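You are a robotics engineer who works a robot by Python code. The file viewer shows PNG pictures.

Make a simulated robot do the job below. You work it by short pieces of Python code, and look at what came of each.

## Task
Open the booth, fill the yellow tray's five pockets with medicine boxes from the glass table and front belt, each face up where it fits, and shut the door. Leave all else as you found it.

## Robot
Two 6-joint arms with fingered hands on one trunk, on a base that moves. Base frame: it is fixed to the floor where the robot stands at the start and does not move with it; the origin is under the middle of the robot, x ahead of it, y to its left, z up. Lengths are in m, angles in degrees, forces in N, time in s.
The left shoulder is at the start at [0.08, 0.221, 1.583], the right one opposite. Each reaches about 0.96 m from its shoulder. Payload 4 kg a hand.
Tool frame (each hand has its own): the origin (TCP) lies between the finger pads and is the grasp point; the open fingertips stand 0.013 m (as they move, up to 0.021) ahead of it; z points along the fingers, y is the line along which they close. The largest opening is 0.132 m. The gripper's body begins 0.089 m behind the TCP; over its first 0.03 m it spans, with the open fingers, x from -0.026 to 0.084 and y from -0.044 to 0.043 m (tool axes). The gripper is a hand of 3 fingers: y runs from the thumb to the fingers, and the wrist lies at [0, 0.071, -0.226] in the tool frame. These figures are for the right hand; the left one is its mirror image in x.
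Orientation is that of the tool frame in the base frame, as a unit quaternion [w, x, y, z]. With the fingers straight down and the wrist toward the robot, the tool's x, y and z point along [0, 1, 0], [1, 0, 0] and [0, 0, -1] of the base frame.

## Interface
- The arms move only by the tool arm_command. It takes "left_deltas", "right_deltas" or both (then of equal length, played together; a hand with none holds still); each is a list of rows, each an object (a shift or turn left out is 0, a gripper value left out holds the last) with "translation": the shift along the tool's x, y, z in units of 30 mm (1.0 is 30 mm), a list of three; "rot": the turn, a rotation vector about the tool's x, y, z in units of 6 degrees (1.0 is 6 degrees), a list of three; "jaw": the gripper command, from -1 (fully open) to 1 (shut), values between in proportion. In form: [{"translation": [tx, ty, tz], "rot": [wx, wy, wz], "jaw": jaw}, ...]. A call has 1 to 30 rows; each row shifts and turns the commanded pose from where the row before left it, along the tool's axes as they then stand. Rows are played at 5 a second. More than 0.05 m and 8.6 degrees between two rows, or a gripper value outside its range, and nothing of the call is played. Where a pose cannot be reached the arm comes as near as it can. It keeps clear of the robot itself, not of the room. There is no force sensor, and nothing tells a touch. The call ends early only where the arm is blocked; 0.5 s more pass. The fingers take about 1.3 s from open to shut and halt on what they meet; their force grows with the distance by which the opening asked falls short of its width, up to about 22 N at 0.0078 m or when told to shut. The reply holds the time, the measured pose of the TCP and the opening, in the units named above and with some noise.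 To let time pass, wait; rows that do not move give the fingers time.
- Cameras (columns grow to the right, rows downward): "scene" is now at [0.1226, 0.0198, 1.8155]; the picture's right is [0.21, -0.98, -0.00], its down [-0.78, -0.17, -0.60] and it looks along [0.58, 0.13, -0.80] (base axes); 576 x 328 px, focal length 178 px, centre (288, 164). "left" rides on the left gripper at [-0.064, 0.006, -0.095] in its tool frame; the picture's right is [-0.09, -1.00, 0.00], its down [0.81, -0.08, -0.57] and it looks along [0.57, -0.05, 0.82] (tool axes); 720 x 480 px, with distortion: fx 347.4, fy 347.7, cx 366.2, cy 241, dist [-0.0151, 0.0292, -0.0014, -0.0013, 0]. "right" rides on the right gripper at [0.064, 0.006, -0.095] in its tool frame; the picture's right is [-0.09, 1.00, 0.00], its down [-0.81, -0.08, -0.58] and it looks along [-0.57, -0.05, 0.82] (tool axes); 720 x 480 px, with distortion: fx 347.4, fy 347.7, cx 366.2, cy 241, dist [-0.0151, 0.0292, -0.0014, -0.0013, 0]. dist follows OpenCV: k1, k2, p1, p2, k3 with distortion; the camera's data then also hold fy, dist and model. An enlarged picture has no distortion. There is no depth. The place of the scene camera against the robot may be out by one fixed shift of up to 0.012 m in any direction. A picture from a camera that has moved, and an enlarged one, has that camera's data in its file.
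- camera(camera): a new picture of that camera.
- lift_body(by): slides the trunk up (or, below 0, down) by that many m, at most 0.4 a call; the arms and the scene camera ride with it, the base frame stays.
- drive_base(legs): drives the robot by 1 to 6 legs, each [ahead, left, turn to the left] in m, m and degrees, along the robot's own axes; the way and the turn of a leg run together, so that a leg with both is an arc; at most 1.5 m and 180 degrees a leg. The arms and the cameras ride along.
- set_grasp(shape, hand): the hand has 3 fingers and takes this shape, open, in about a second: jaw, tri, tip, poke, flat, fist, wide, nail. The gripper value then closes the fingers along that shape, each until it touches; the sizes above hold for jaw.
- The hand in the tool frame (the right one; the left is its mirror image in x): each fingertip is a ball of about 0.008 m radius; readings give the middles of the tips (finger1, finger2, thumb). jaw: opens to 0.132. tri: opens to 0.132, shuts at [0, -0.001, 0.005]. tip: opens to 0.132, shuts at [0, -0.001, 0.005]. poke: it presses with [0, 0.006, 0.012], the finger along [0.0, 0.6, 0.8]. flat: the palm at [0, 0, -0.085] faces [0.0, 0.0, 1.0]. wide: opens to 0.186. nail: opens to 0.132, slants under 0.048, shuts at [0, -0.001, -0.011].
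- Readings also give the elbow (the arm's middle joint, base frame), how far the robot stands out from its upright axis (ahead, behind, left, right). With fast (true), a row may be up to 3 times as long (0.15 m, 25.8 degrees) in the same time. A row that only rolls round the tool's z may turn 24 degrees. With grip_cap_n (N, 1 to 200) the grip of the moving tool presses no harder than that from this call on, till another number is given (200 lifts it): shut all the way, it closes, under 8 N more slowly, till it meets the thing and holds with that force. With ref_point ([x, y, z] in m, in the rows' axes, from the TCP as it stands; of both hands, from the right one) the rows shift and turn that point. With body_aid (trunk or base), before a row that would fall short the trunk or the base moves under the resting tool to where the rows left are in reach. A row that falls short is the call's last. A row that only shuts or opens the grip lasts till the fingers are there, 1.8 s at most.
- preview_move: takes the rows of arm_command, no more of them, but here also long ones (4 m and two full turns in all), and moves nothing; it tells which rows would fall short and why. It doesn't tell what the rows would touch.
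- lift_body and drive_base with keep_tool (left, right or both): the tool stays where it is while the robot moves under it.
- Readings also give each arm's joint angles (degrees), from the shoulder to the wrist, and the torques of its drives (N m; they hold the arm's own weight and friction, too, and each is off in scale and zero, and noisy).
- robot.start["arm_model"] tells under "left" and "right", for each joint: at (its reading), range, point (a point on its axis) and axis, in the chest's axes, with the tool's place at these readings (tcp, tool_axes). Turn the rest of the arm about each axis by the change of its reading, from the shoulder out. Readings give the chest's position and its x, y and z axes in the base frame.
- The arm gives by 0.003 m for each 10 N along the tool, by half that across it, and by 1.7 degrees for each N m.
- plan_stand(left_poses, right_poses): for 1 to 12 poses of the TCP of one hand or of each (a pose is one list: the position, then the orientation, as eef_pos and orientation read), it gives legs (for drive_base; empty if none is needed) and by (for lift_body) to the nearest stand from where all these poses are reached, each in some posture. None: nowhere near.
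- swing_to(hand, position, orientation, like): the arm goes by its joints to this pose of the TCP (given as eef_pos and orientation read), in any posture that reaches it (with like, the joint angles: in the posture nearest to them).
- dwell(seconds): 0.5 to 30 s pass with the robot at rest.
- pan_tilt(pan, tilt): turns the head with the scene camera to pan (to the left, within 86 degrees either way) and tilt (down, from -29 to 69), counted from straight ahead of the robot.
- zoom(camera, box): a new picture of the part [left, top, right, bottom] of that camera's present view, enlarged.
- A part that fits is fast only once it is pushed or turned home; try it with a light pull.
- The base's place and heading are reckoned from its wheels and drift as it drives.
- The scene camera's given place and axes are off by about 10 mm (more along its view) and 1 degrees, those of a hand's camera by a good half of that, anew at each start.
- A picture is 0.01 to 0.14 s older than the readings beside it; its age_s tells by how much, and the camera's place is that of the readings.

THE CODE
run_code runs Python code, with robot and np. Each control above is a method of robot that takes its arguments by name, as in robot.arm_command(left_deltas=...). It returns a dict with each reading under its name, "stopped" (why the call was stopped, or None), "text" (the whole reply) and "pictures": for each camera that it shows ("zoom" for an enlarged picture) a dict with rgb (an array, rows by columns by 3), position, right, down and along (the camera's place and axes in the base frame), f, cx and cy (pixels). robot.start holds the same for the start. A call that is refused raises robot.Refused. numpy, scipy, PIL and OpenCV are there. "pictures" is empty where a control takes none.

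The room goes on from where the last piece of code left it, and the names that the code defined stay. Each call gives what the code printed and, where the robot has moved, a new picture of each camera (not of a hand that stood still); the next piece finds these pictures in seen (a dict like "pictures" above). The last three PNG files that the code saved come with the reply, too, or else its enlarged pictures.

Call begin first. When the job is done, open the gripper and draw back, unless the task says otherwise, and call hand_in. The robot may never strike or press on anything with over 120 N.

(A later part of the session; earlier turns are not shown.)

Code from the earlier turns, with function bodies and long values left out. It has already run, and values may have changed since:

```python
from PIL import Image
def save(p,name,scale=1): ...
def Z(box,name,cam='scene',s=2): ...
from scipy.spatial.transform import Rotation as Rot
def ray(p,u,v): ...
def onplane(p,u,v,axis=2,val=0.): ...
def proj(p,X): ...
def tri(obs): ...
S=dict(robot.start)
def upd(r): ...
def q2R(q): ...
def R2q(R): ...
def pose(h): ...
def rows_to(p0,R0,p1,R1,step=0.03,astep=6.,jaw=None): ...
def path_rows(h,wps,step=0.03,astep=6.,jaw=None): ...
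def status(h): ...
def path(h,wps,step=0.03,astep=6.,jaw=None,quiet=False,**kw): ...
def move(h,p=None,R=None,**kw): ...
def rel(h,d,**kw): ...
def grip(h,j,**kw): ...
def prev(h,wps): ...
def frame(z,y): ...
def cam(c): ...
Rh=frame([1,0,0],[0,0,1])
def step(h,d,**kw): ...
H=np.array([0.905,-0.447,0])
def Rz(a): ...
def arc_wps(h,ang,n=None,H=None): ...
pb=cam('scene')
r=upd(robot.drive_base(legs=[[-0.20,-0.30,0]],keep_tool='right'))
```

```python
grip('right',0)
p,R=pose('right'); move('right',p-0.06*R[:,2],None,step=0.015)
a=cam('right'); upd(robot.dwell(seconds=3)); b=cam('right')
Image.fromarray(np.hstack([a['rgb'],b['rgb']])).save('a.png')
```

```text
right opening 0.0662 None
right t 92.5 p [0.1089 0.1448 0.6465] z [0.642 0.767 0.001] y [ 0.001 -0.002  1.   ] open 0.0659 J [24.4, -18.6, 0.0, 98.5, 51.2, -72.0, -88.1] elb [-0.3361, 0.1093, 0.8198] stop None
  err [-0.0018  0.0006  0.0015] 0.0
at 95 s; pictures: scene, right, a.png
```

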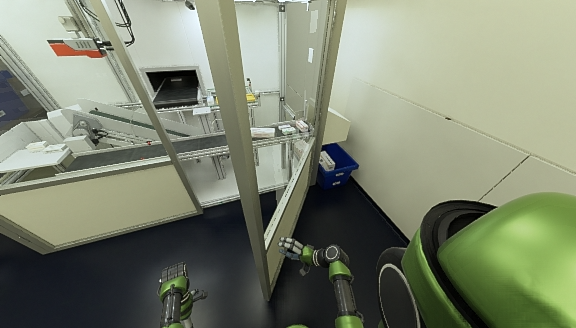

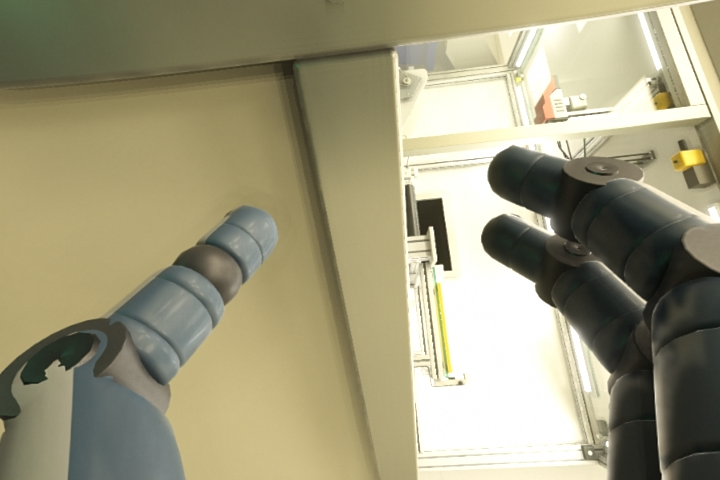

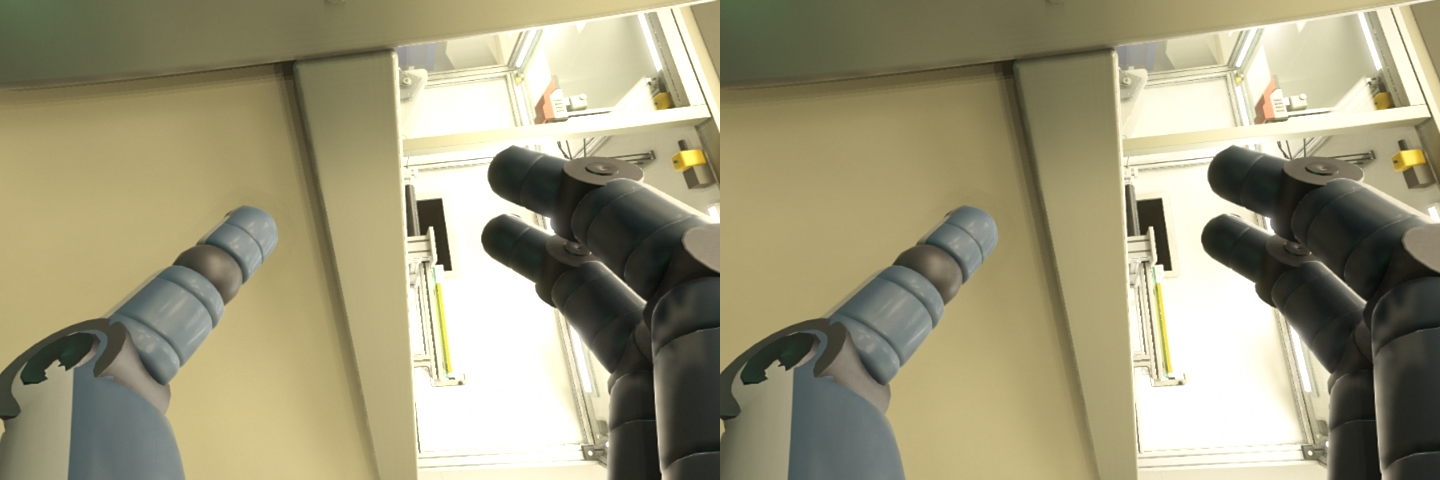

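```python
def base(): 
    b=S['robot x, y, heading']; return np.array(b[:2]),b[2]
def goto(x,y,hd=None,**kw):
    b,h=base(); hd=h if hd is None else hd
    d=Rz(-h)[:2,:2]@(np.array([x,y])-b); t=hd-h
    legs=[]
    if np.linalg.norm(d)>1e-3: legs.append([float(d[0]),float(d[1]),0.])
    if abs(t)>0.2: legs.append([0.,0.,float(t)])
    r=upd(robot.drive_base(legs=legs,**kw)); print('base',S['robot x, y, heading'],r['stopped'],'out',S['stands out']); return r
goto(-0.53,0.30)
goto(-0.53,0.95)
p,R=pose('right'); move('right',p+np.array([0.05,-0.05,0]),Rh)
upd(robot.pan_tilt(pan=-10,tilt=40))
goto(0.08,1.02,-90)
```

```text
base [-0.5326, 0.2981, -0.6] None out [0.529, 0.29, 0.309, 0.39]
base [-0.5287, 0.9531, -1.2] None out [0.529, 0.29, 0.308, 0.391]
right t 102.4 p [-0.0693  0.7817  0.6475] z [0.813 0.583 0.001] y [-0.003  0.001  1.   ] open 0.0659 J [20.7, -23.1, 0.0, 101.6, 49.9, -57.6, -77.6] elb [-0.559, 0.7707, 0.822] stop None
  err [-0.0352  0.0379  0.0021] 35.64
base [0.0888, 1.0195, -92.6] None out [0.529, 0.29, 0.308, 0.363]
at 111 s; pictures: scene, right, left
```

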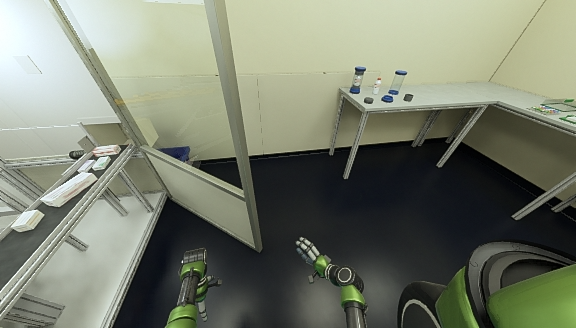

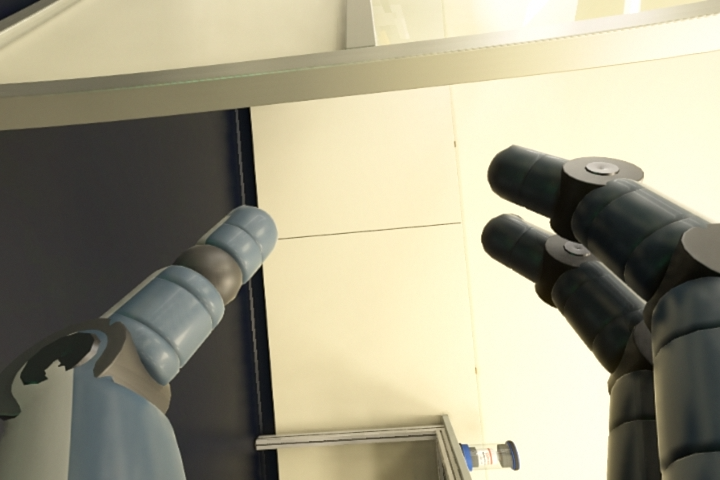

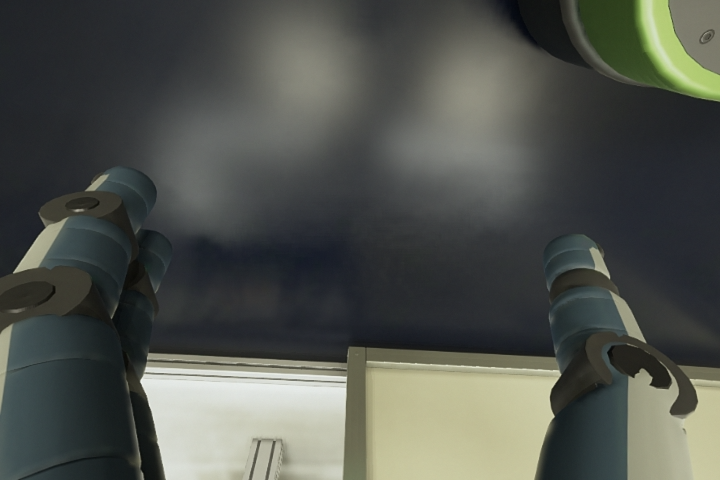

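```python
def tolocal(P):
    b,h=base(); P=np.array(P,float); return Rz(-h)@(P-np.array([b[0],b[1],0]))
def toworld(P):
    b,h=base(); return Rz(h)@np.array(P,float)+np.array([b[0],b[1],0])
def Rlev(a): return Rz(a)@Rh
print(tolocal(pose('right')[0]))
w=[(toworld([0.60,-0.2,0.64]),None),(toworld([0.62,-0.22,0.64]),Rlev(-128))]
prev('right',w)
path('right',w)
```

```text
[ 0.4641 -0.1601  0.6472]
every row is in reach
right fingertips at the last pose, as now bent (base frame): [[-0.153, 0.398, 0.68], [-0.172, 0.413, 0.68], [-0.162, 0.406, 0.597]]
right t 114.8 p [-0.1595  0.41    0.6392] z [-0.614 -0.789  0.   ] y [ 0.001 -0.     1.   ] open 0.0659 J [-20.0, 1.2, 0.0, 78.5, -48.7, -57.2, 74.5] elb [-0.118, 0.9014, 0.8102] stop None
  err [-0.0004 -0.0001 -0.0008] 0.15
at 115 s; pictures: scene, right
```

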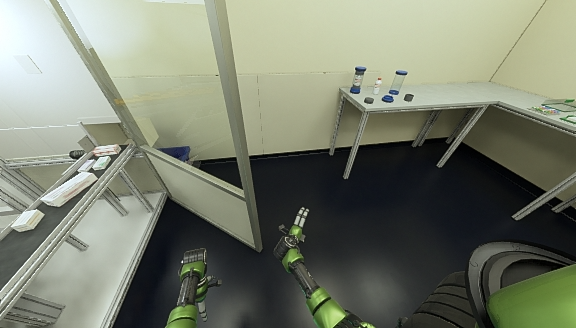

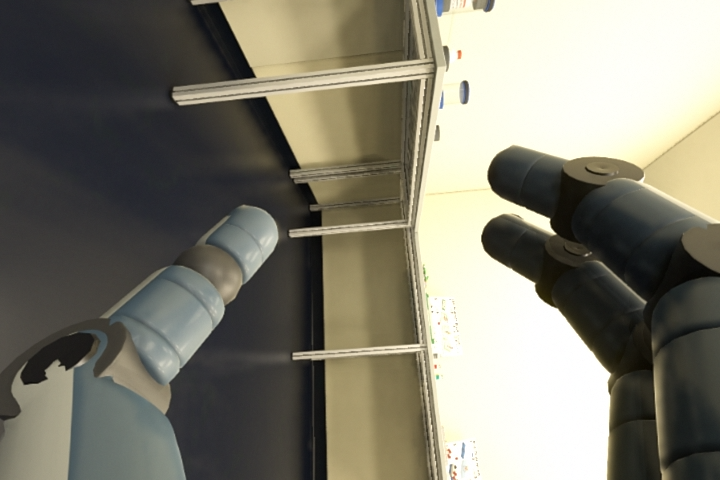

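```python
goto(0.49,0.92)
status('right')
p,R=pose('right')
move('right',p+[0,0,0.06]); h1=cam('right'); save(h1,'a.png',1.5)
move('right',p+[0,0,-0.06]); h2=cam('right'); save(h2,'b.png',1.5)
```

```text
base [0.5074, 0.916, -92.4] None out [0.643, 0.29, 0.31, 0.309]
right t 117.3 p [0.2601 0.3085 0.6388] z [-0.613 -0.79  -0.002] y [ 0.002 -0.004  1.   ] open 0.0659 J [-19.9, 1.2, 0.0, 78.7, -48.5, -57.2, 74.4] elb [0.2978, 0.8041, 0.8093] stop None
right t 118.6 p [0.2571 0.3094 0.6994] z [-0.612 -0.791 -0.002] y [ 0.    -0.003  1.   ] open 0.0659 J [-19.9, -0.9, 0.0, 91.3, -44.2, -64.4, 65.5] elb [0.2912, 0.8156, 0.8071] stop None
  err [-0.003   0.0009  0.0006] 0.11
right t 120.4 p [0.2613 0.3065 0.5799] z [-0.614 -0.789 -0.001] y [ 0.001 -0.002  1.   ] open 0.0659 J [-20.4, 5.6, 0.0, 62.4, -55.6, -50.2, 86.3] elb [0.3052, 0.7761, 0.8143] stop None
  err [ 0.0012 -0.002   0.0011] 0.2
at 120 s; pictures: scene, right, left, a.png, b.png
```

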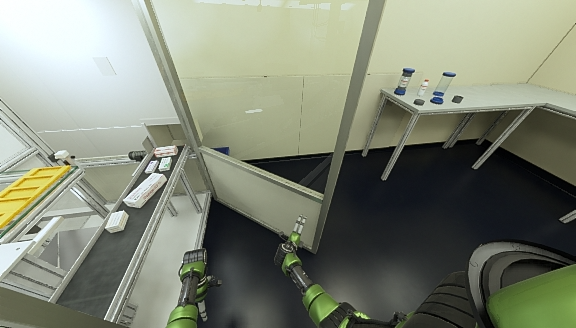

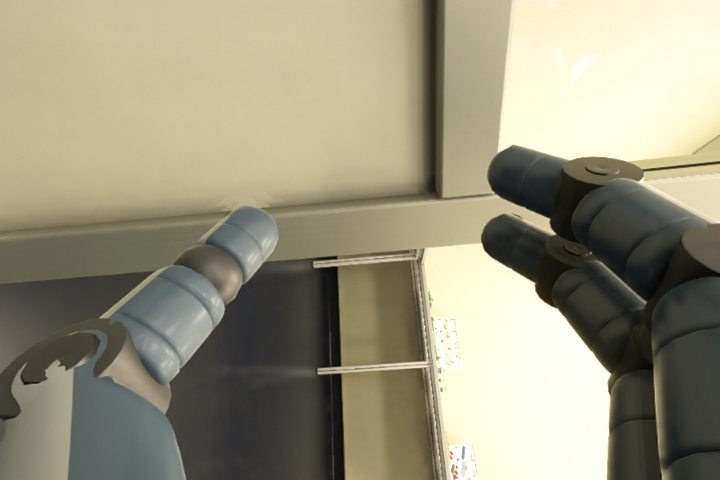

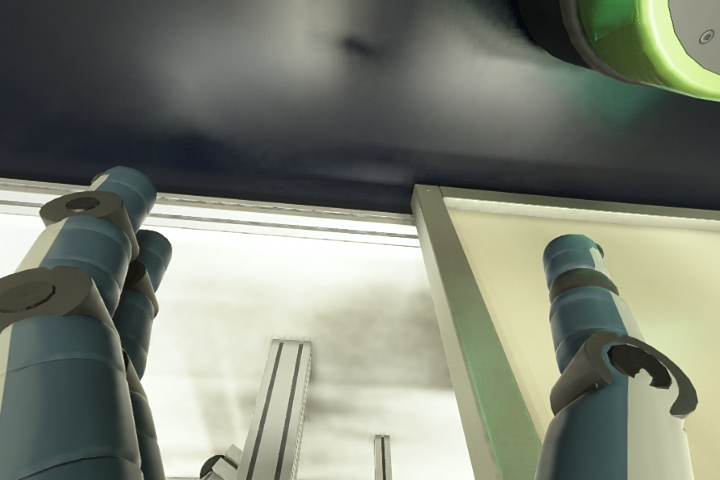

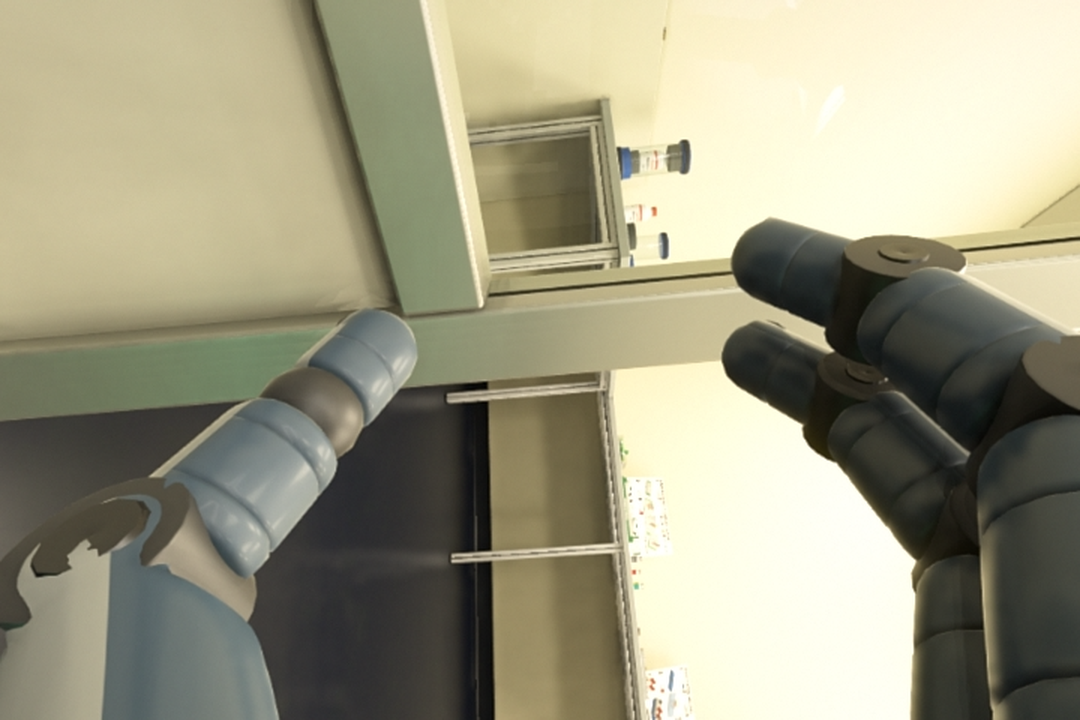

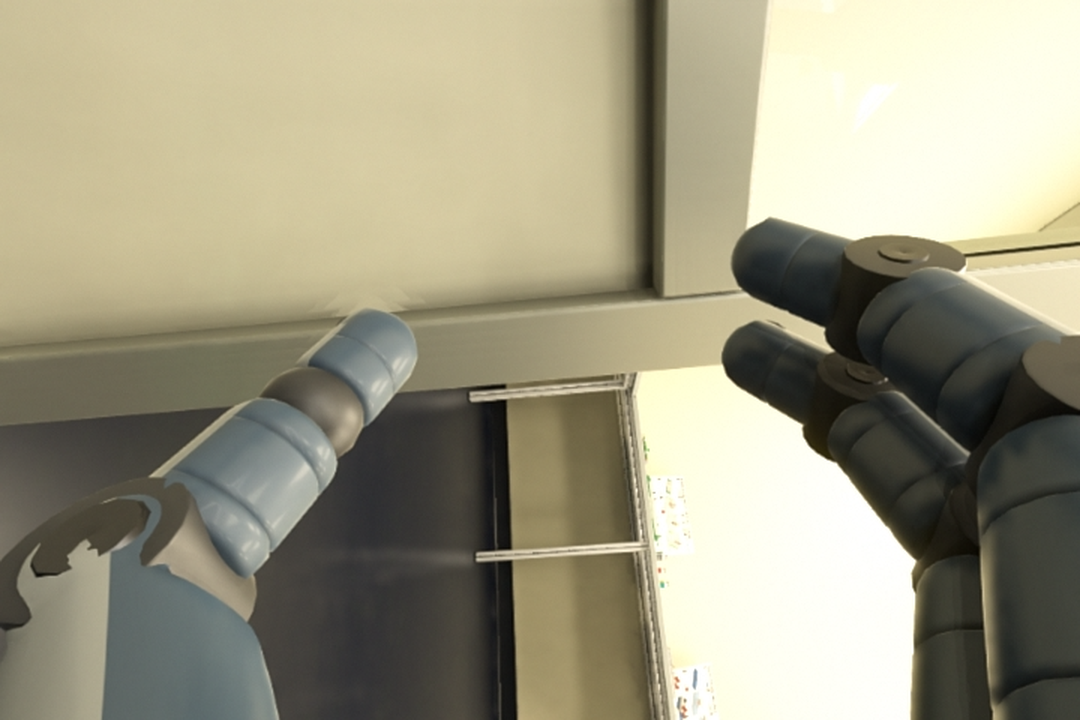

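```python
def line3d(obs):
    Ns=[];ds=[]
    for p,(a,b) in obs:
        o,d1=ray(p,*a);_,d2=ray(p,*b);n=np.cross(d1,d2);n/=np.linalg.norm(n);Ns.append(n);ds.append(n@o)
    d=np.linalg.svd(np.array(Ns))[2][-1]
    X=np.linalg.lstsq(np.vstack([Ns,d]),np.r_[ds,d@o],rcond=None)[0]
    return X,d
C,e=tri([(h1,405/1.5,316/1.5),(h2,664/1.5,296/1.5)]); print(C,e)
X,d=line3d([(h1,((405/1.5,316/1.5),(318/1.5,0))),(h2,((664/1.5,296/1.5),(668/1.5,0)))]); print(X,d,np.degrees(np.arctan2(d[1],d[0])))
print(np.degrees(np.arctan2(*(C-H)[[1,0]])),np.linalg.norm((C-H)[:2]))
s=cam('scene')
print(onplane(s,314,252),onplane(s,215,200))
```

```text
[0.1435 0.2465 0.6277] [0.001408757567845575, 0.0014087575678456044]
[0.2227 0.1765 0.6263] [ 0.7474 -0.6642 -0.0122] -41.625984908496044
137.6770313826946 1.0299667214712442
[0.1477 0.2138 0.    ] [ 0.9594 -0.4904  0.    ]
at 120 s; pictures: none, as the robot has not moved
```

```python
def path(h,wps,step=0.03,astep=6.,jaw=None,quiet=False,**kw):
    rows,p,R=path_rows(h,wps,step,astep,jaw)
    for i in range(0,len(rows),30):
        r=upd(robot.arm_command(**{h+'_deltas':rows[i:i+30]},**kw))
        extra=[l for l in r['text'].split('\n') if not l.startswith(('t:','left_','right_','trunk travel','robot x','stands out','chest ','head pan'))]
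        if extra: print('MSG',extra)
        if r['stopped']: print('STOPPED',r['stopped']); break
        if extra and any('short' in l for l in extra): break
    pp,RR=pose(h)
    if not quiet:
        status(h); print('  err',(pp-p).round(4),round(np.degrees(Rot.from_matrix(R.T@RR).magnitude()),2))
    return r
dd=np.array([0.747,-0.664,0]); nn=np.array([0.664,0.747,0])
H=C+1.037*dd-0.05*nn; H[2]=0; print(H)
c=C+0.07*dd; c[2]=0.639
grip('right',0.95)
move('right',c+0.035*nn,Rlev(-131.6))
move('right',c+0.013*nn,None,step=0.006)
w=arc_wps('right',13,26); prev('right',w[4::5])
path('right',w); print(S['right_joint torques'])
```

```text
[ 0.8849 -0.4794  0.    ]
right opening 0.0036 None
MSG ["right joints allow a turn about the tool's z of: [50.0, -60.0]"]
right t 124.5 p [0.2174 0.2285 0.6371] z [-0.666 -0.746 -0.004] y [-0.004 -0.002  1.   ] open 0.0032 J [-13.0, 14.8, 0.0, 61.2, -49.5, -52.3, 75.5] elb [0.3085, 0.7174, 0.8317] stop None
  err [-0.0016  0.0023 -0.0019] 0.27
MSG ["right joints allow a turn about the tool's z of: [50.0, -50.0]"]
right t 125.8 p [0.2063 0.2089 0.6393] z [-0.664 -0.748 -0.004] y [-0.004 -0.002  1.   ] open 0.0032 J [-11.2, 18.0, 0.0, 57.1, -49.8, -50.4, 75.1] elb [0.3082, 0.6962, 0.8362] stop None
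  err [ 0.0019 -0.0008  0.0003] 0.15
right hand would fall short: row 4, 5 (row 4: the arm is stretched; short by 0.041 m and 2.0 degrees; the last pose is in reach with the trunk moved by -0.2 m; with body_aid the robot looks for a place from which the rows are in reach)
right fingertips at the last pose, as now bent (base frame): [[0.081, 0.035, 0.65], [0.06, 0.046, 0.651], [0.071, 0.041, 0.63]]
MSG ['right hand out of reach, approached as far as the arm can: row 16 (row 16: the arm is stretched; short by 0.007 m and 0.0 degrees)', "right joints allow a turn about the tool's z of: [30.0, 0.0]"]
right t 129.6 p [0.1211 0.1103 0.6397] z [-0.556 -0.831 -0.007] y [-0.006 -0.004  1.   ] open 0.003 J [1.5, 42.6, 0.0, 14.1, -65.1, -24.6, 83.4] elb [0.2644, 0.5639, 0.9333] stop None
  err [0.0522 0.0717 0.0004] 5.19
[0.29, 19.32, -0.69, 6.44, -0.23, 0.16, -0.02]
at 130 s; pictures: scene, right
```

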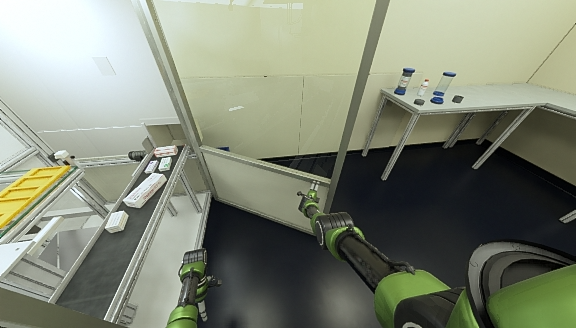

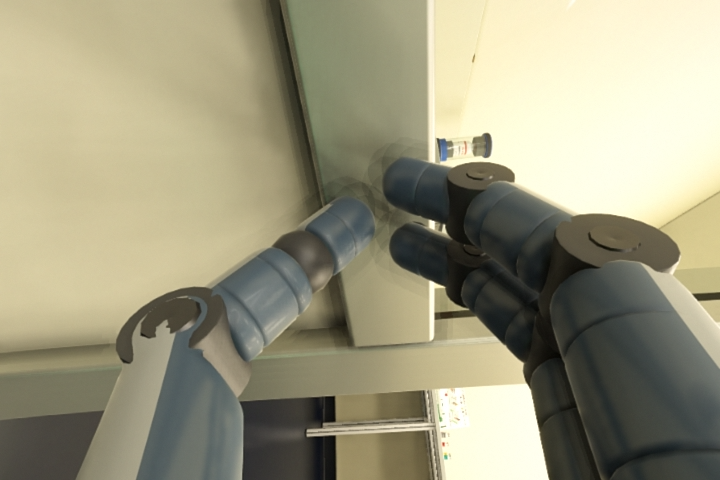

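```python
p,R=pose('right'); move('right',p-0.02*R[:,2],None,step=0.01,quiet=True)
goto(0.30,0.66,-85,keep_tool='right'); status('right'); print(tolocal(pose('right')[0]),S['left_eef_pos'])
p,R=pose('right'); move('right',p+0.02*R[:,2],None,step=0.005,quiet=True)
w=arc_wps('right',14,28); r=prev('right',w[3::4])
if 'every row' in r['text']: path('right',w)
```

```text
MSG ["right joints allow a turn about the tool's z of: [30.0, -20.0]"]
base [0.2929, 0.6525, -85.6] None out [0.541, 0.29, 0.309, 0.319]
right t 139.1 p [0.1259 0.1254 0.6394] z [-0.556 -0.831 -0.008] y [-0.006 -0.006  1.   ] open 0.003 J [-30.7, -10.6, 0.0, 90.9, -50.2, -67.5, 83.8] elb [0.0617, 0.5855, 0.8066] stop None
[ 0.5127 -0.2069  0.6394] [0.5892, 0.2747, 0.4489]
MSG ["right joints allow a turn about the tool's z of: [60.0, -280.0]"]
every row is in reach
right fingertips at the last pose, as now bent (base frame): [[0.006, -0.105, 0.648], [-0.017, -0.097, 0.649], [-0.005, -0.1, 0.628]]
MSG ["right joints allow a turn about the tool's z of: [40.0, -90.0]"]
right t 147.2 p [-0.0035 -0.0961  0.6366] z [-0.34  -0.94  -0.005] y [-0.004 -0.004  1.   ] open 0.003 J [5.3, 12.0, 0.0, 64.9, -27.9, -31.7, 36.8] elb [0.0763, 0.4425, 0.8254] stop None
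  err [ 0.0007 -0.0001 -0.003 ] 0.04
at 147 s; pictures: scene, right, left
```

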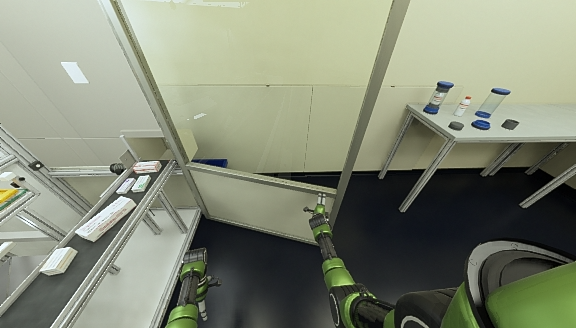

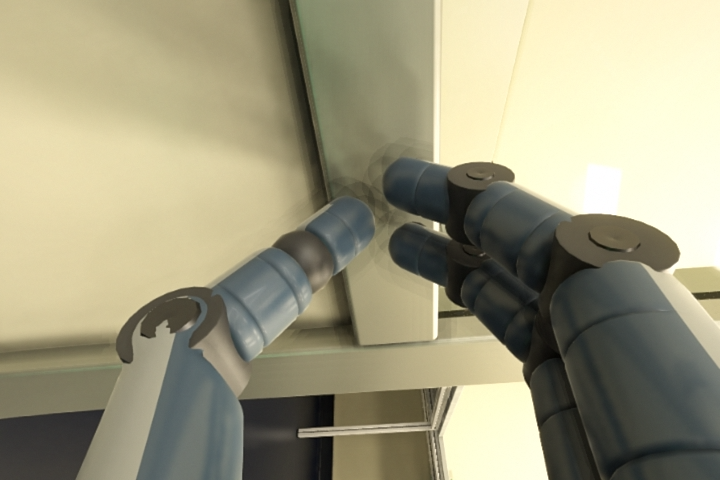

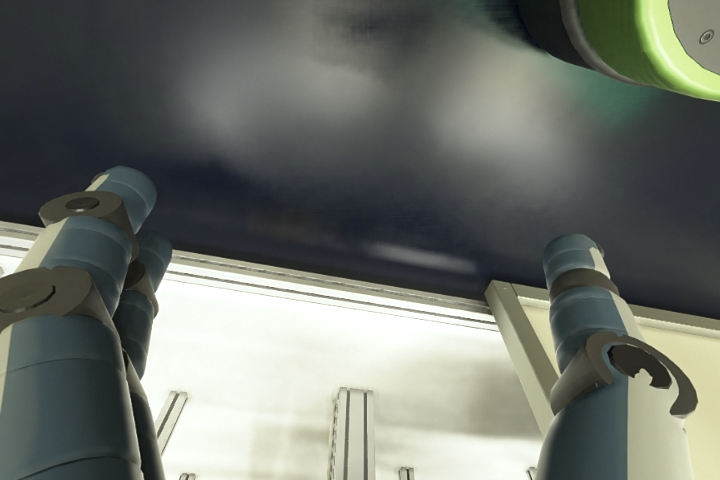

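```python
_path=path
def path(h,wps,step=0.03,astep=6.,jaw=None,quiet=False,**kw):
    rows,p,R=path_rows(h,wps,step,astep,jaw)
    for i in range(0,len(rows),30):
        r=upd(robot.arm_command(**{h+'_deltas':rows[i:i+30]},**kw))
        extra=[l for l in r['text'].split('\n') if not l.startswith(('t:','left_','right_','trunk travel','robot x','stands out','chest ','head pan')) and 'allow a turn' not in l]
        if extra: print('MSG',extra)
        if r['stopped']: print('STOPPED',r['stopped']); break
        if extra and any('short' in l for l in extra): break
    pp,RR=pose(h)
    if not quiet:
        status(h); print('  err',(pp-p).round(4),round(np.degrees(Rot.from_matrix(R.T@RR).magnitude()),2))
    return r
p,R=pose('right'); move('right',p-0.02*R[:,2],None,step=0.01,quiet=True)
goto(0.06,0.42,-75,keep_tool='right'); status('right'); print(tolocal(pose('right')[0]),S['left_eef_pos'])
p,R=pose('right'); move('right',p+0.02*R[:,2],None,step=0.005,quiet=True)
w=arc_wps('right',12,26); r=prev('right',w[3::4])
if 'every row' in r['text']: path('right',w); print(S['right_joint torques'])
```

```text
base [0.0536, 0.4242, -75.2] None out [0.529, 0.29, 0.309, 0.336]
right t 157.1 p [-0.0003 -0.0802  0.6379] z [-0.339 -0.941 -0.005] y [-0.008 -0.003  1.   ] open 0.003 J [-39.2, -15.7, 0.0, 94.8, -51.1, -70.5, 88.3] elb [-0.1953, 0.3264, 0.8122] stop None
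[ 0.4739 -0.181   0.6379] [0.414, 0.1041, 0.4506]
every row is in reach
right fingertips at the last pose, as now bent (base frame): [[-0.054, -0.284, 0.647], [-0.077, -0.28, 0.648], [-0.065, -0.281, 0.627]]
right t 163.8 p [-0.067  -0.2913  0.6374] z [-0.136 -0.991 -0.003] y [-0.003 -0.003  1.   ] open 0.0034 J [-1.1, 0.2, 0.0, 79.4, -31.0, -36.4, 41.9] elb [-0.1271, 0.2498, 0.8068] stop None
  err [ 0.0009  0.0004 -0.0008] 0.12
[0.65, 9.0, -0.73, 8.12, -0.21, 0.75, -0.01]
at 164 s; pictures: scene, right, left
```

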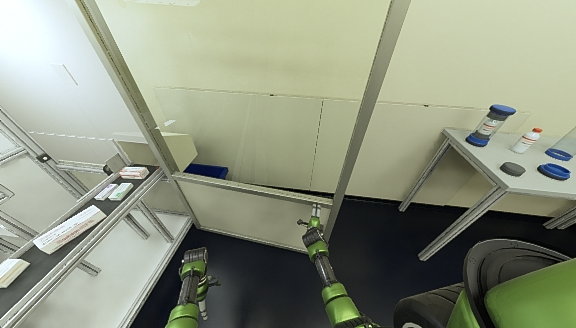

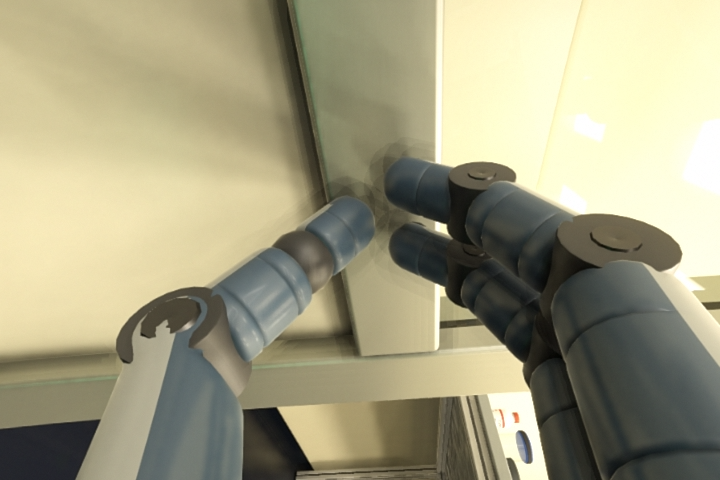

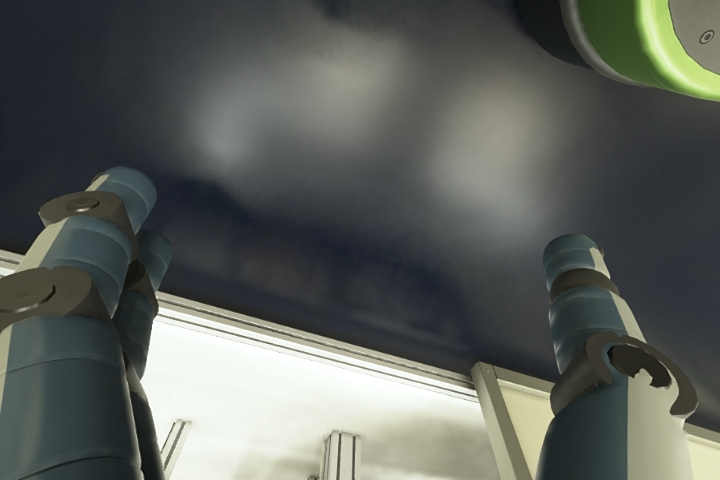

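```python
t0=S['right_joint torques'][1]
for i in range(10):
    path('right',arc_wps('right',1.0,3),quiet=True)
    t=S['right_joint torques']; print(i,S['right_eef_pos'],t,S['right_fingertips'][2])
    if t[1]>t0+3.0 or S['stopped']: print('load'); break
    t0=t[1]
```

```text
0 [-0.0717, -0.308, 0.6373] [0.68, 9.77, -0.65, 8.16, -0.2, 0.79, 0.0] [-0.0003, -0.0103, 0.0039]
1 [-0.0732, -0.3253, 0.6367] [0.78, 10.62, -0.65, 8.46, -0.17, 0.65, -0.01] [-0.0003, -0.0103, 0.0039]
2 [-0.0746, -0.3404, 0.638] [0.64, 11.26, -0.65, 8.11, -0.11, 0.83, -0.04] [-0.0003, -0.0103, 0.0039]
3 [-0.0763, -0.3584, 0.6372] [0.71, 12.07, -0.68, 8.04, -0.07, 0.86, -0.02] [-0.0003, -0.0103, 0.0039]
4 [-0.0791, -0.376, 0.6366] [0.6, 12.86, -0.63, 8.04, -0.04, 0.87, -0.03] [-0.0003, -0.0103, 0.0039]
5 [-0.0806, -0.391, 0.6364] [0.57, 13.55, -0.7, 8.0, -0.03, 0.75, -0.01] [-0.0003, -0.0103, 0.0039]
6 [-0.0818, -0.4021, 0.6345] [2.41, 19.7, -0.69, 9.87, -0.22, 1.18, 0.25] [0.0001, -0.01, 0.0041]
load
at 171 s; pictures: scene, right
```

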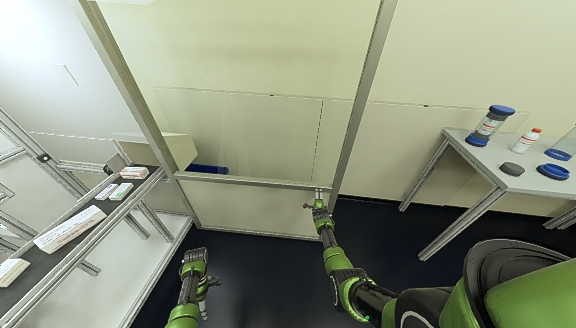

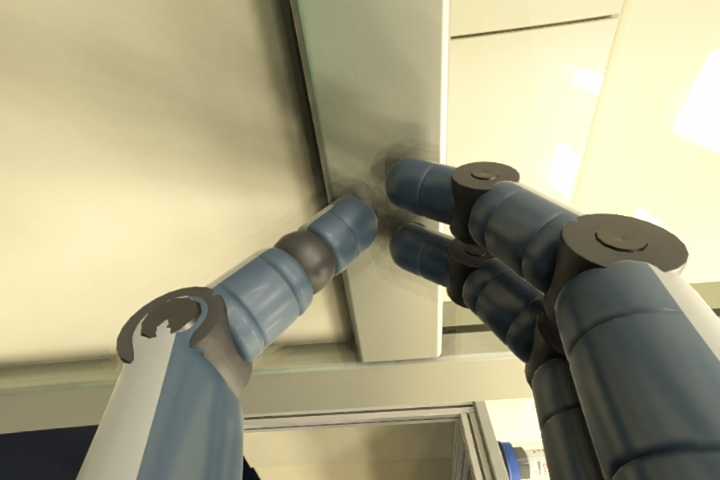

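```python
p,R=pose('right'); move('right',p-0.05*R[:,2],None,step=0.015,quiet=True)
move('right',toworld([0.56,-0.24,0.66]),Rlev(base()[1]-5))
upd(robot.lift_body(by=0.3))
goto(0.08,0.25,0)
upd(robot.pan_tilt(pan=-8,tilt=38))
s2=cam('scene')
```

```text
right t 174.6 p [-0.0358 -0.1772  0.6595] z [ 0.17  -0.985 -0.001] y [-0.001 -0.002  1.   ] open 0.0014 J [0.4, -18.6, 0.0, 100.6, -6.4, -32.2, 8.4] elb [-0.1585, 0.3674, 0.8187] stop None
  err [-0.0004  0.0013 -0.0005] 0.12
base [0.084, 0.2473, 0.6] None out [0.575, 0.29, 0.309, 0.293]
at 185 s; pictures: scene, right, left
```

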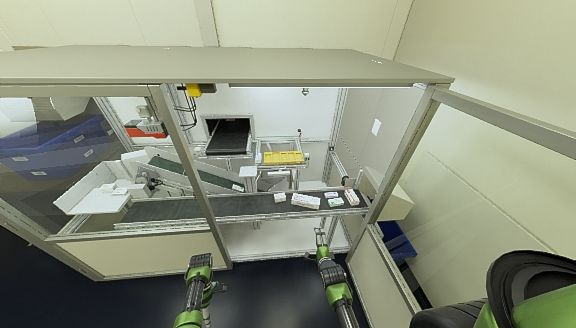

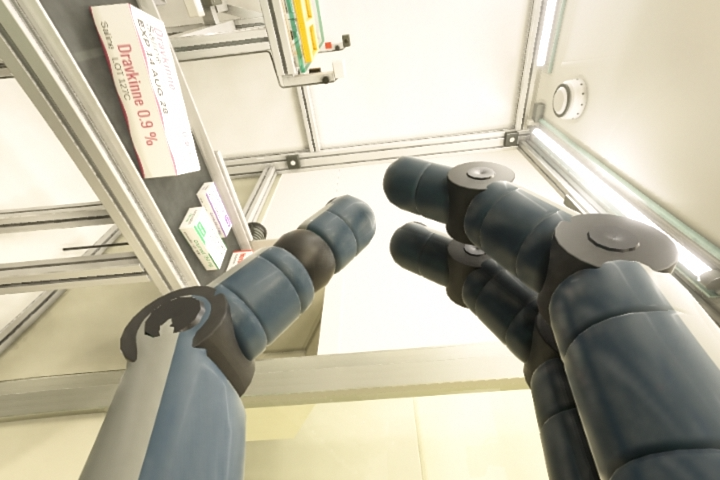

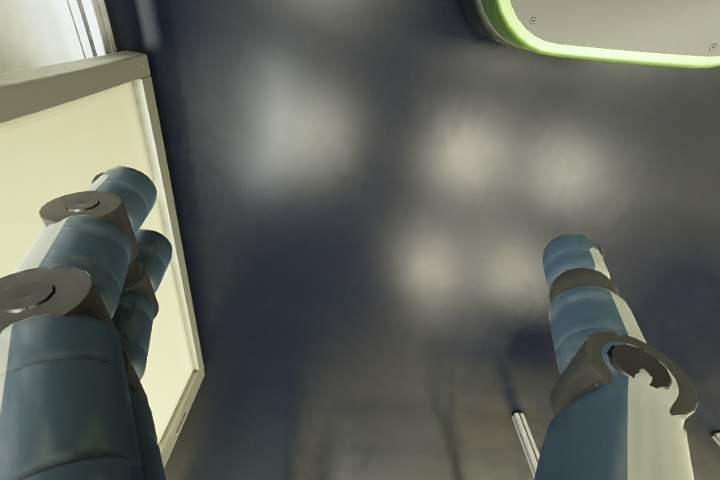

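```python
zt=Z([245,130,325,175],'a.png')
zb=Z([268,180,368,220],'b.png')
zc=Z([170,75,400,240],'c.png')
```

```text
at 185 s; pictures: a.png, b.png, c.png
```

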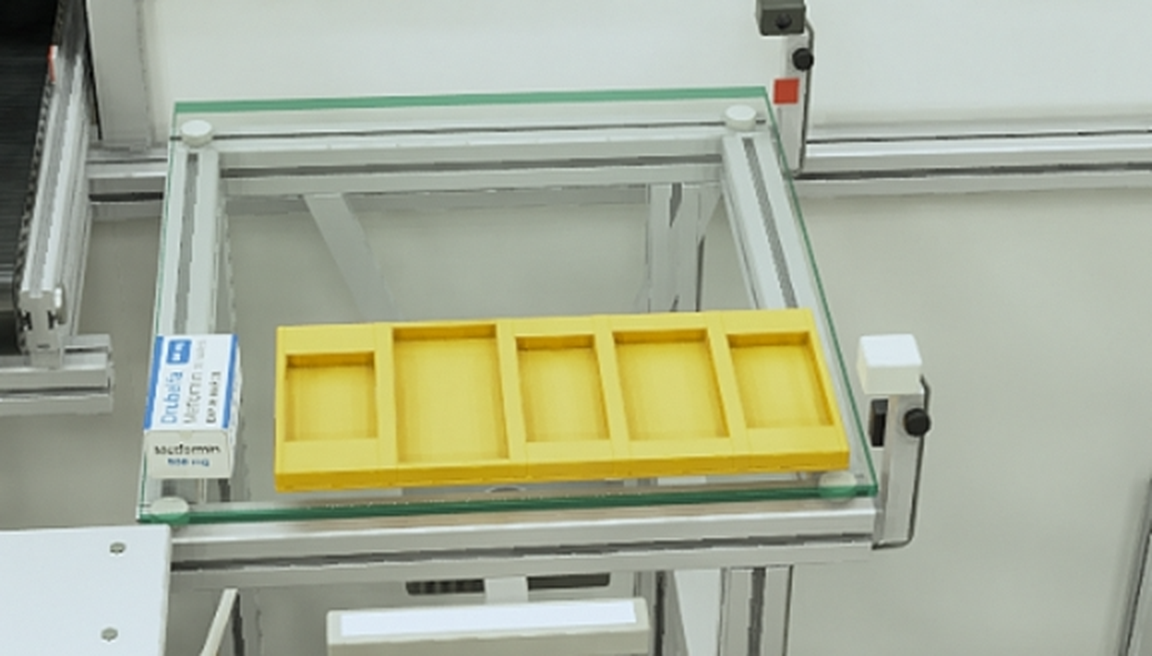

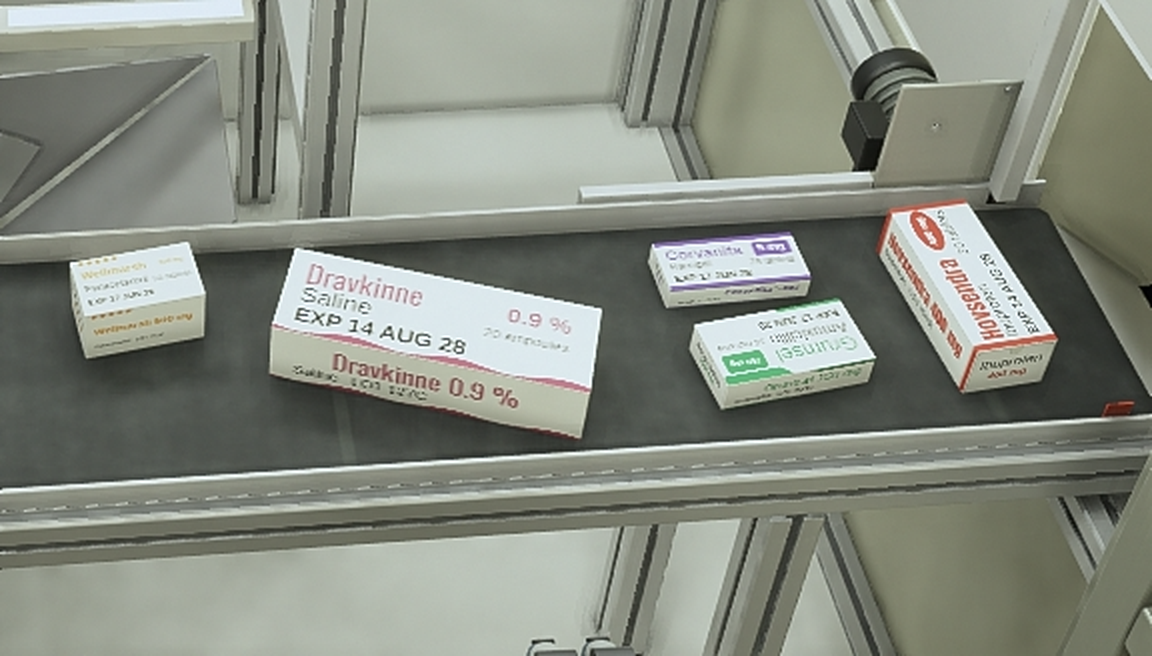

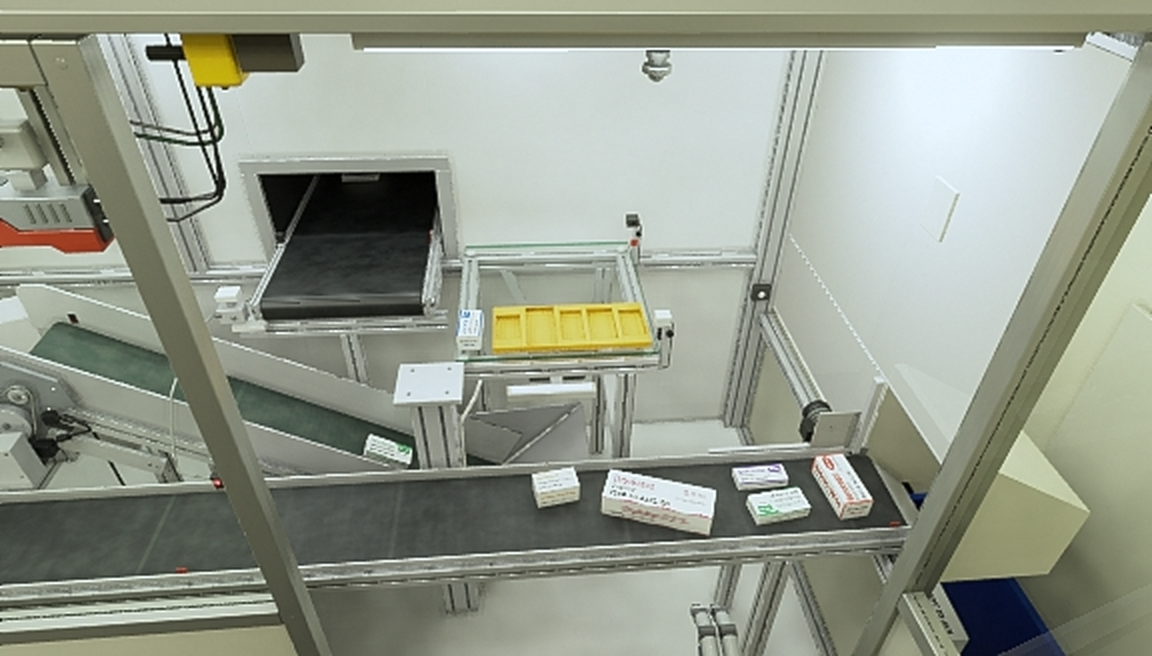

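```python
Rd=frame([0,0,-1],[1,0,0])
pl_,Rl_=pose('left'); sh=toworld([0.08,0.221,0])
w=[(sh+Rz(a)@(pl_-sh),Rz(a)@Rl_) for a in (15,30,45,60,78)]
r=prev('left',w)
if 'every row' in r['text']: path('left',w,step=0.04,astep=8)
move('right',toworld([0.54,-0.24,1.10]),None)
goto(0.33,0.25,0)
upd(robot.pan_tilt(pan=-10,tilt=42))
s3=cam('scene')
```

```text
every row is in reach
left fingertips at the last pose, as now bent (base frame): [[0.209, 0.859, 0.744], [0.186, 0.863, 0.744], [0.167, 0.715, 0.745]]
left t 188.4 p [0.1805 0.7895 0.7483] z [ 0.006 -0.003 -1.   ] y [ 0.199  0.98  -0.001] open 0.1319 J [84.6, 5.9, 0.0, 66.9, -4.3, -112.6, -6.8] elb [0.1678, 0.5431, 1.1153] stop None
  err [-0.0019  0.0009 -0.0023] 0.34
right t 190.7 p [0.6261 0.0116 1.0986] z [ 0.997 -0.079  0.003] y [-0.003 -0.001  1.   ] open 0.0014 J [-0.1, -21.5, 0.0, 126.1, -4.6, -54.5, 6.0] elb [0.0592, 0.0267, 1.1184] stop None
  err [-0.0004 -0.0014 -0.0014] 0.1
base [0.3303, 0.2468, -0.2] None out [0.565, 0.29, 0.67, 0.291]
at 194 s; pictures: scene, right, left
```

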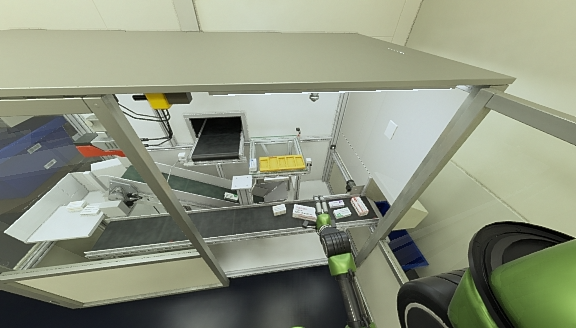

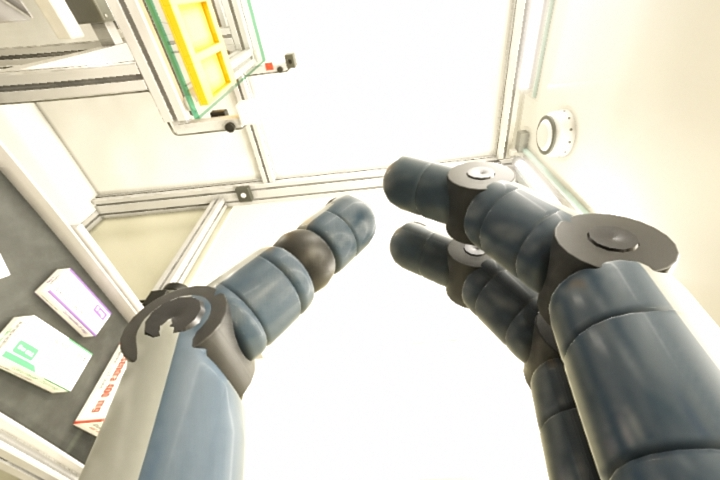

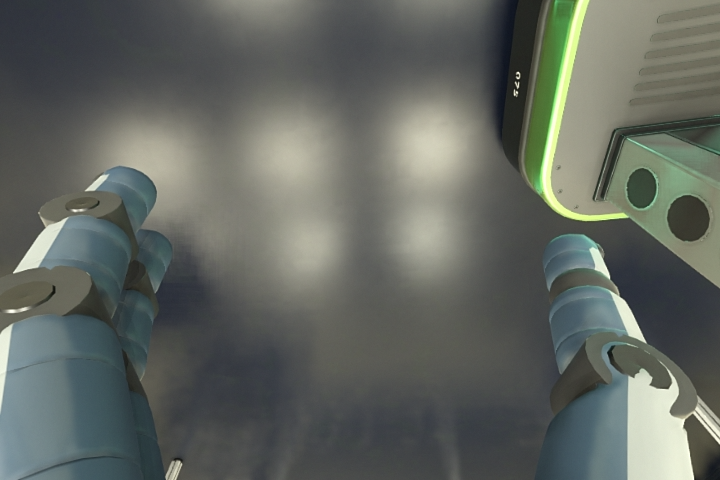

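```python
zt2=Z([245,140,325,185],'a.png')
zb2=Z([268,190,378,225],'b.png')
hr=cam('right'); save(hr,'c.png',1.5)
```

```text
at 194 s; pictures: a.png, b.png, c.png
```

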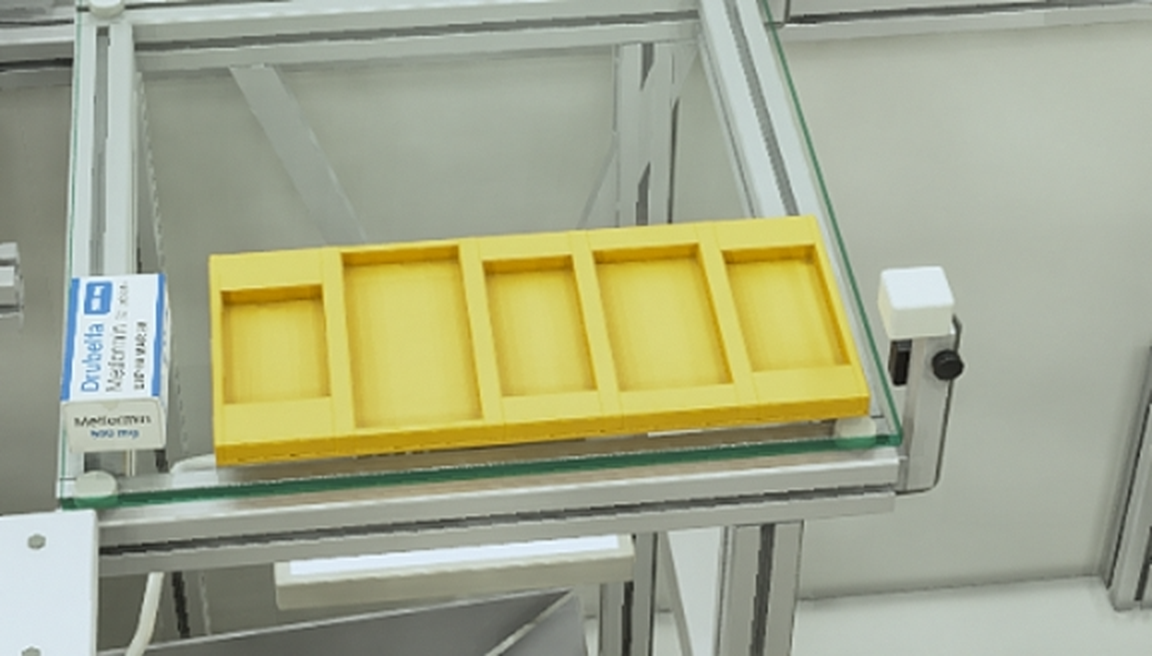

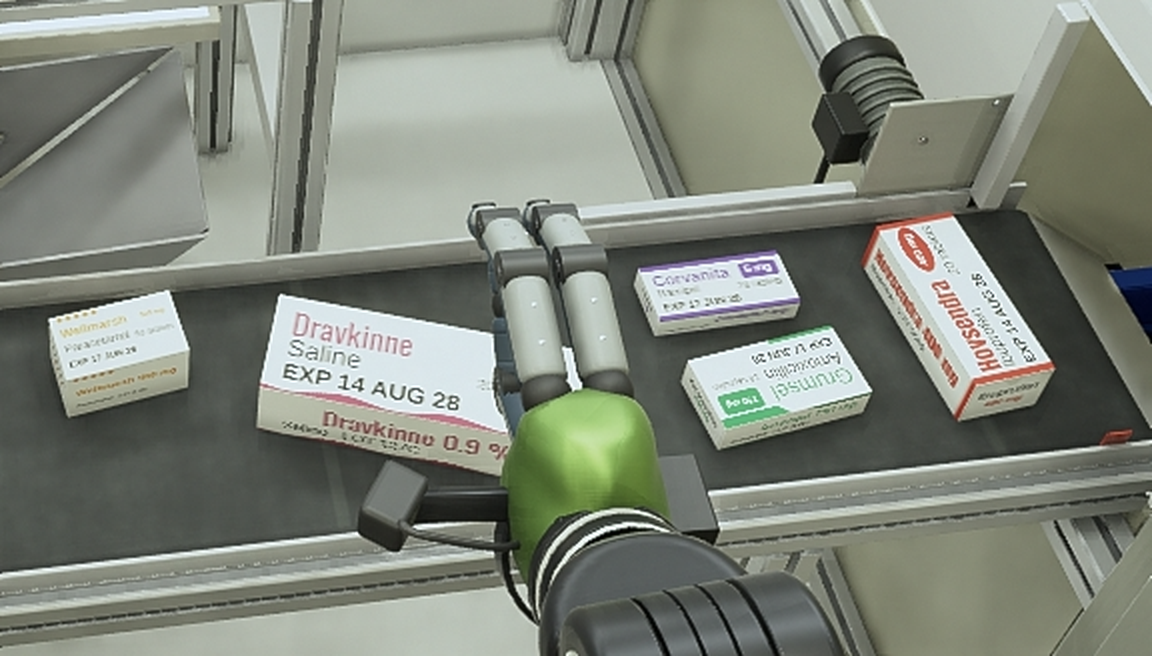

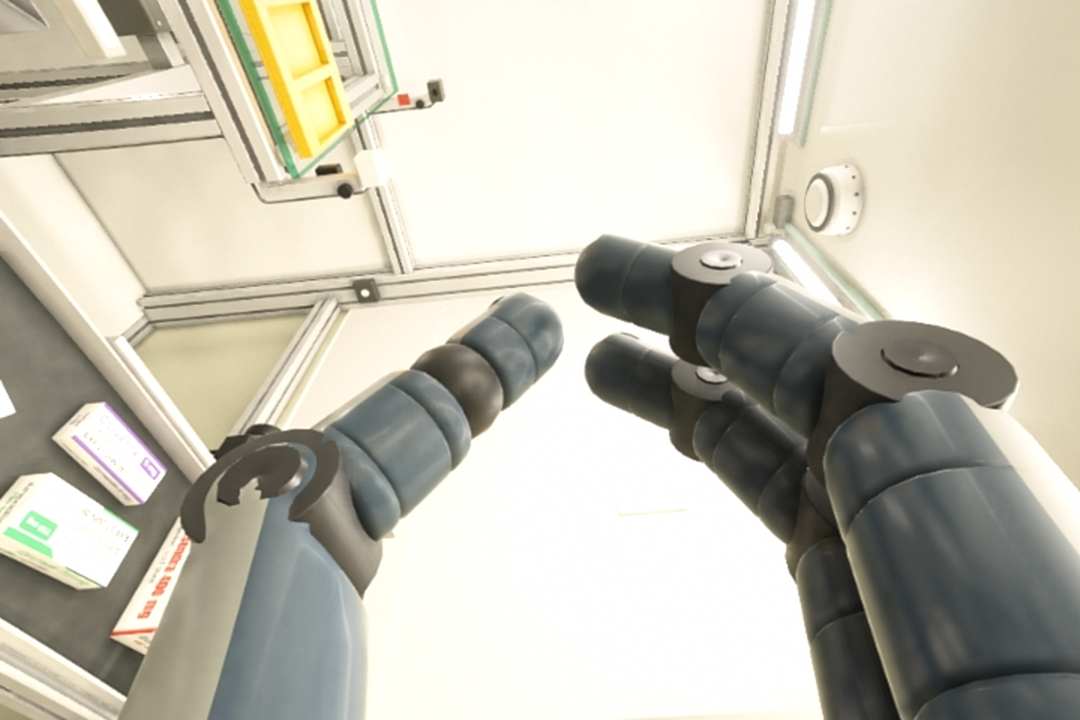

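```python
def T2(*o): 
    X,e=tri([(p,u/s,v/s) for p,u,v,s in o]); return X.round(4),np.round(e,4)
print('tray NR',T2((zt,847,453,2),(zt2,868,397,2)),T2((zt2,868,397,2),(hr,316,155,1.5)))
print('tray FR',T2((zt,810,309,2),(zt2,811,215,2)),T2((zt2,811,215,2),(hr,351,120,1.5)))
print('tray NL',T2((zt,274,474,2),(zt2,214,444,2)))
print('tray FL',T2((zt,277,327,2),(zt2,209,256,2)))
print('corv FR',T2((zb,793,233,2),(zb2,780,251,2)),T2((zb2,780,251,2),(hr,166,470,1.5)))
print('grun FR',T2((zb,840,298,2),(zb2,832,326,2)),T2((zb2,832,326,2),(hr,138,531,1.5)))
print('hov NL bottom',T2((zb,963,392,2),(zb2,958,420,2)),T2((zb2,958,420,2),(hr,111,635,1.5)))
print('well',T2((zb,86,359,2),(zb2,68,417,2)))
print('sensor',T2((zt,885,352,2),(zt2,915,287,2)))
print('pedestal',T2((zt,117,548,2),(zt2,37,541,2)))
```

```text
tray NR (array([ 1.3834, -0.0645,  0.8395]), array([0.0041, 0.0041])) (array([ 1.3885, -0.0863,  0.833 ]), array([0.0157, 0.0157]))
tray FR (array([ 1.5307, -0.0707,  0.8414]), array([0.0033, 0.0033])) (array([ 1.5526, -0.0951,  0.8233]), array([0.0146, 0.0146]))
tray NL (array([1.4262, 0.2678, 0.8244]), array([0.0042, 0.0042]))
tray FL (array([1.5666, 0.2608, 0.8329]), array([0.0044, 0.0044]))
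corv FR (array([ 1.1928, -0.3194,  0.6328]), array([0.0033, 0.0033])) (array([ 1.1127, -0.2788,  0.7233]), array([0.0186, 0.0186]))
grun FR (array([ 1.122 , -0.3262,  0.6402]), array([0.0026, 0.0026])) (array([ 1.0399, -0.2727,  0.7463]), array([0.0164, 0.0164]))
hov NL bottom (array([ 1.0551, -0.3952,  0.6082]), array([0.0024, 0.0024])) (array([ 0.9772, -0.3251,  0.7307]), array([0.0126, 0.0126]))
well (array([1.1728, 0.2018, 0.5987]), array([0.0035, 0.0035]))
sensor (array([ 1.3829, -0.0829,  0.9105]), array([0.0047, 0.0047]))
pedestal (array([1.3921, 0.3602, 0.8057]), array([0.0043, 0.0043]))
at 194 s; pictures: none, as the robot has not moved
```

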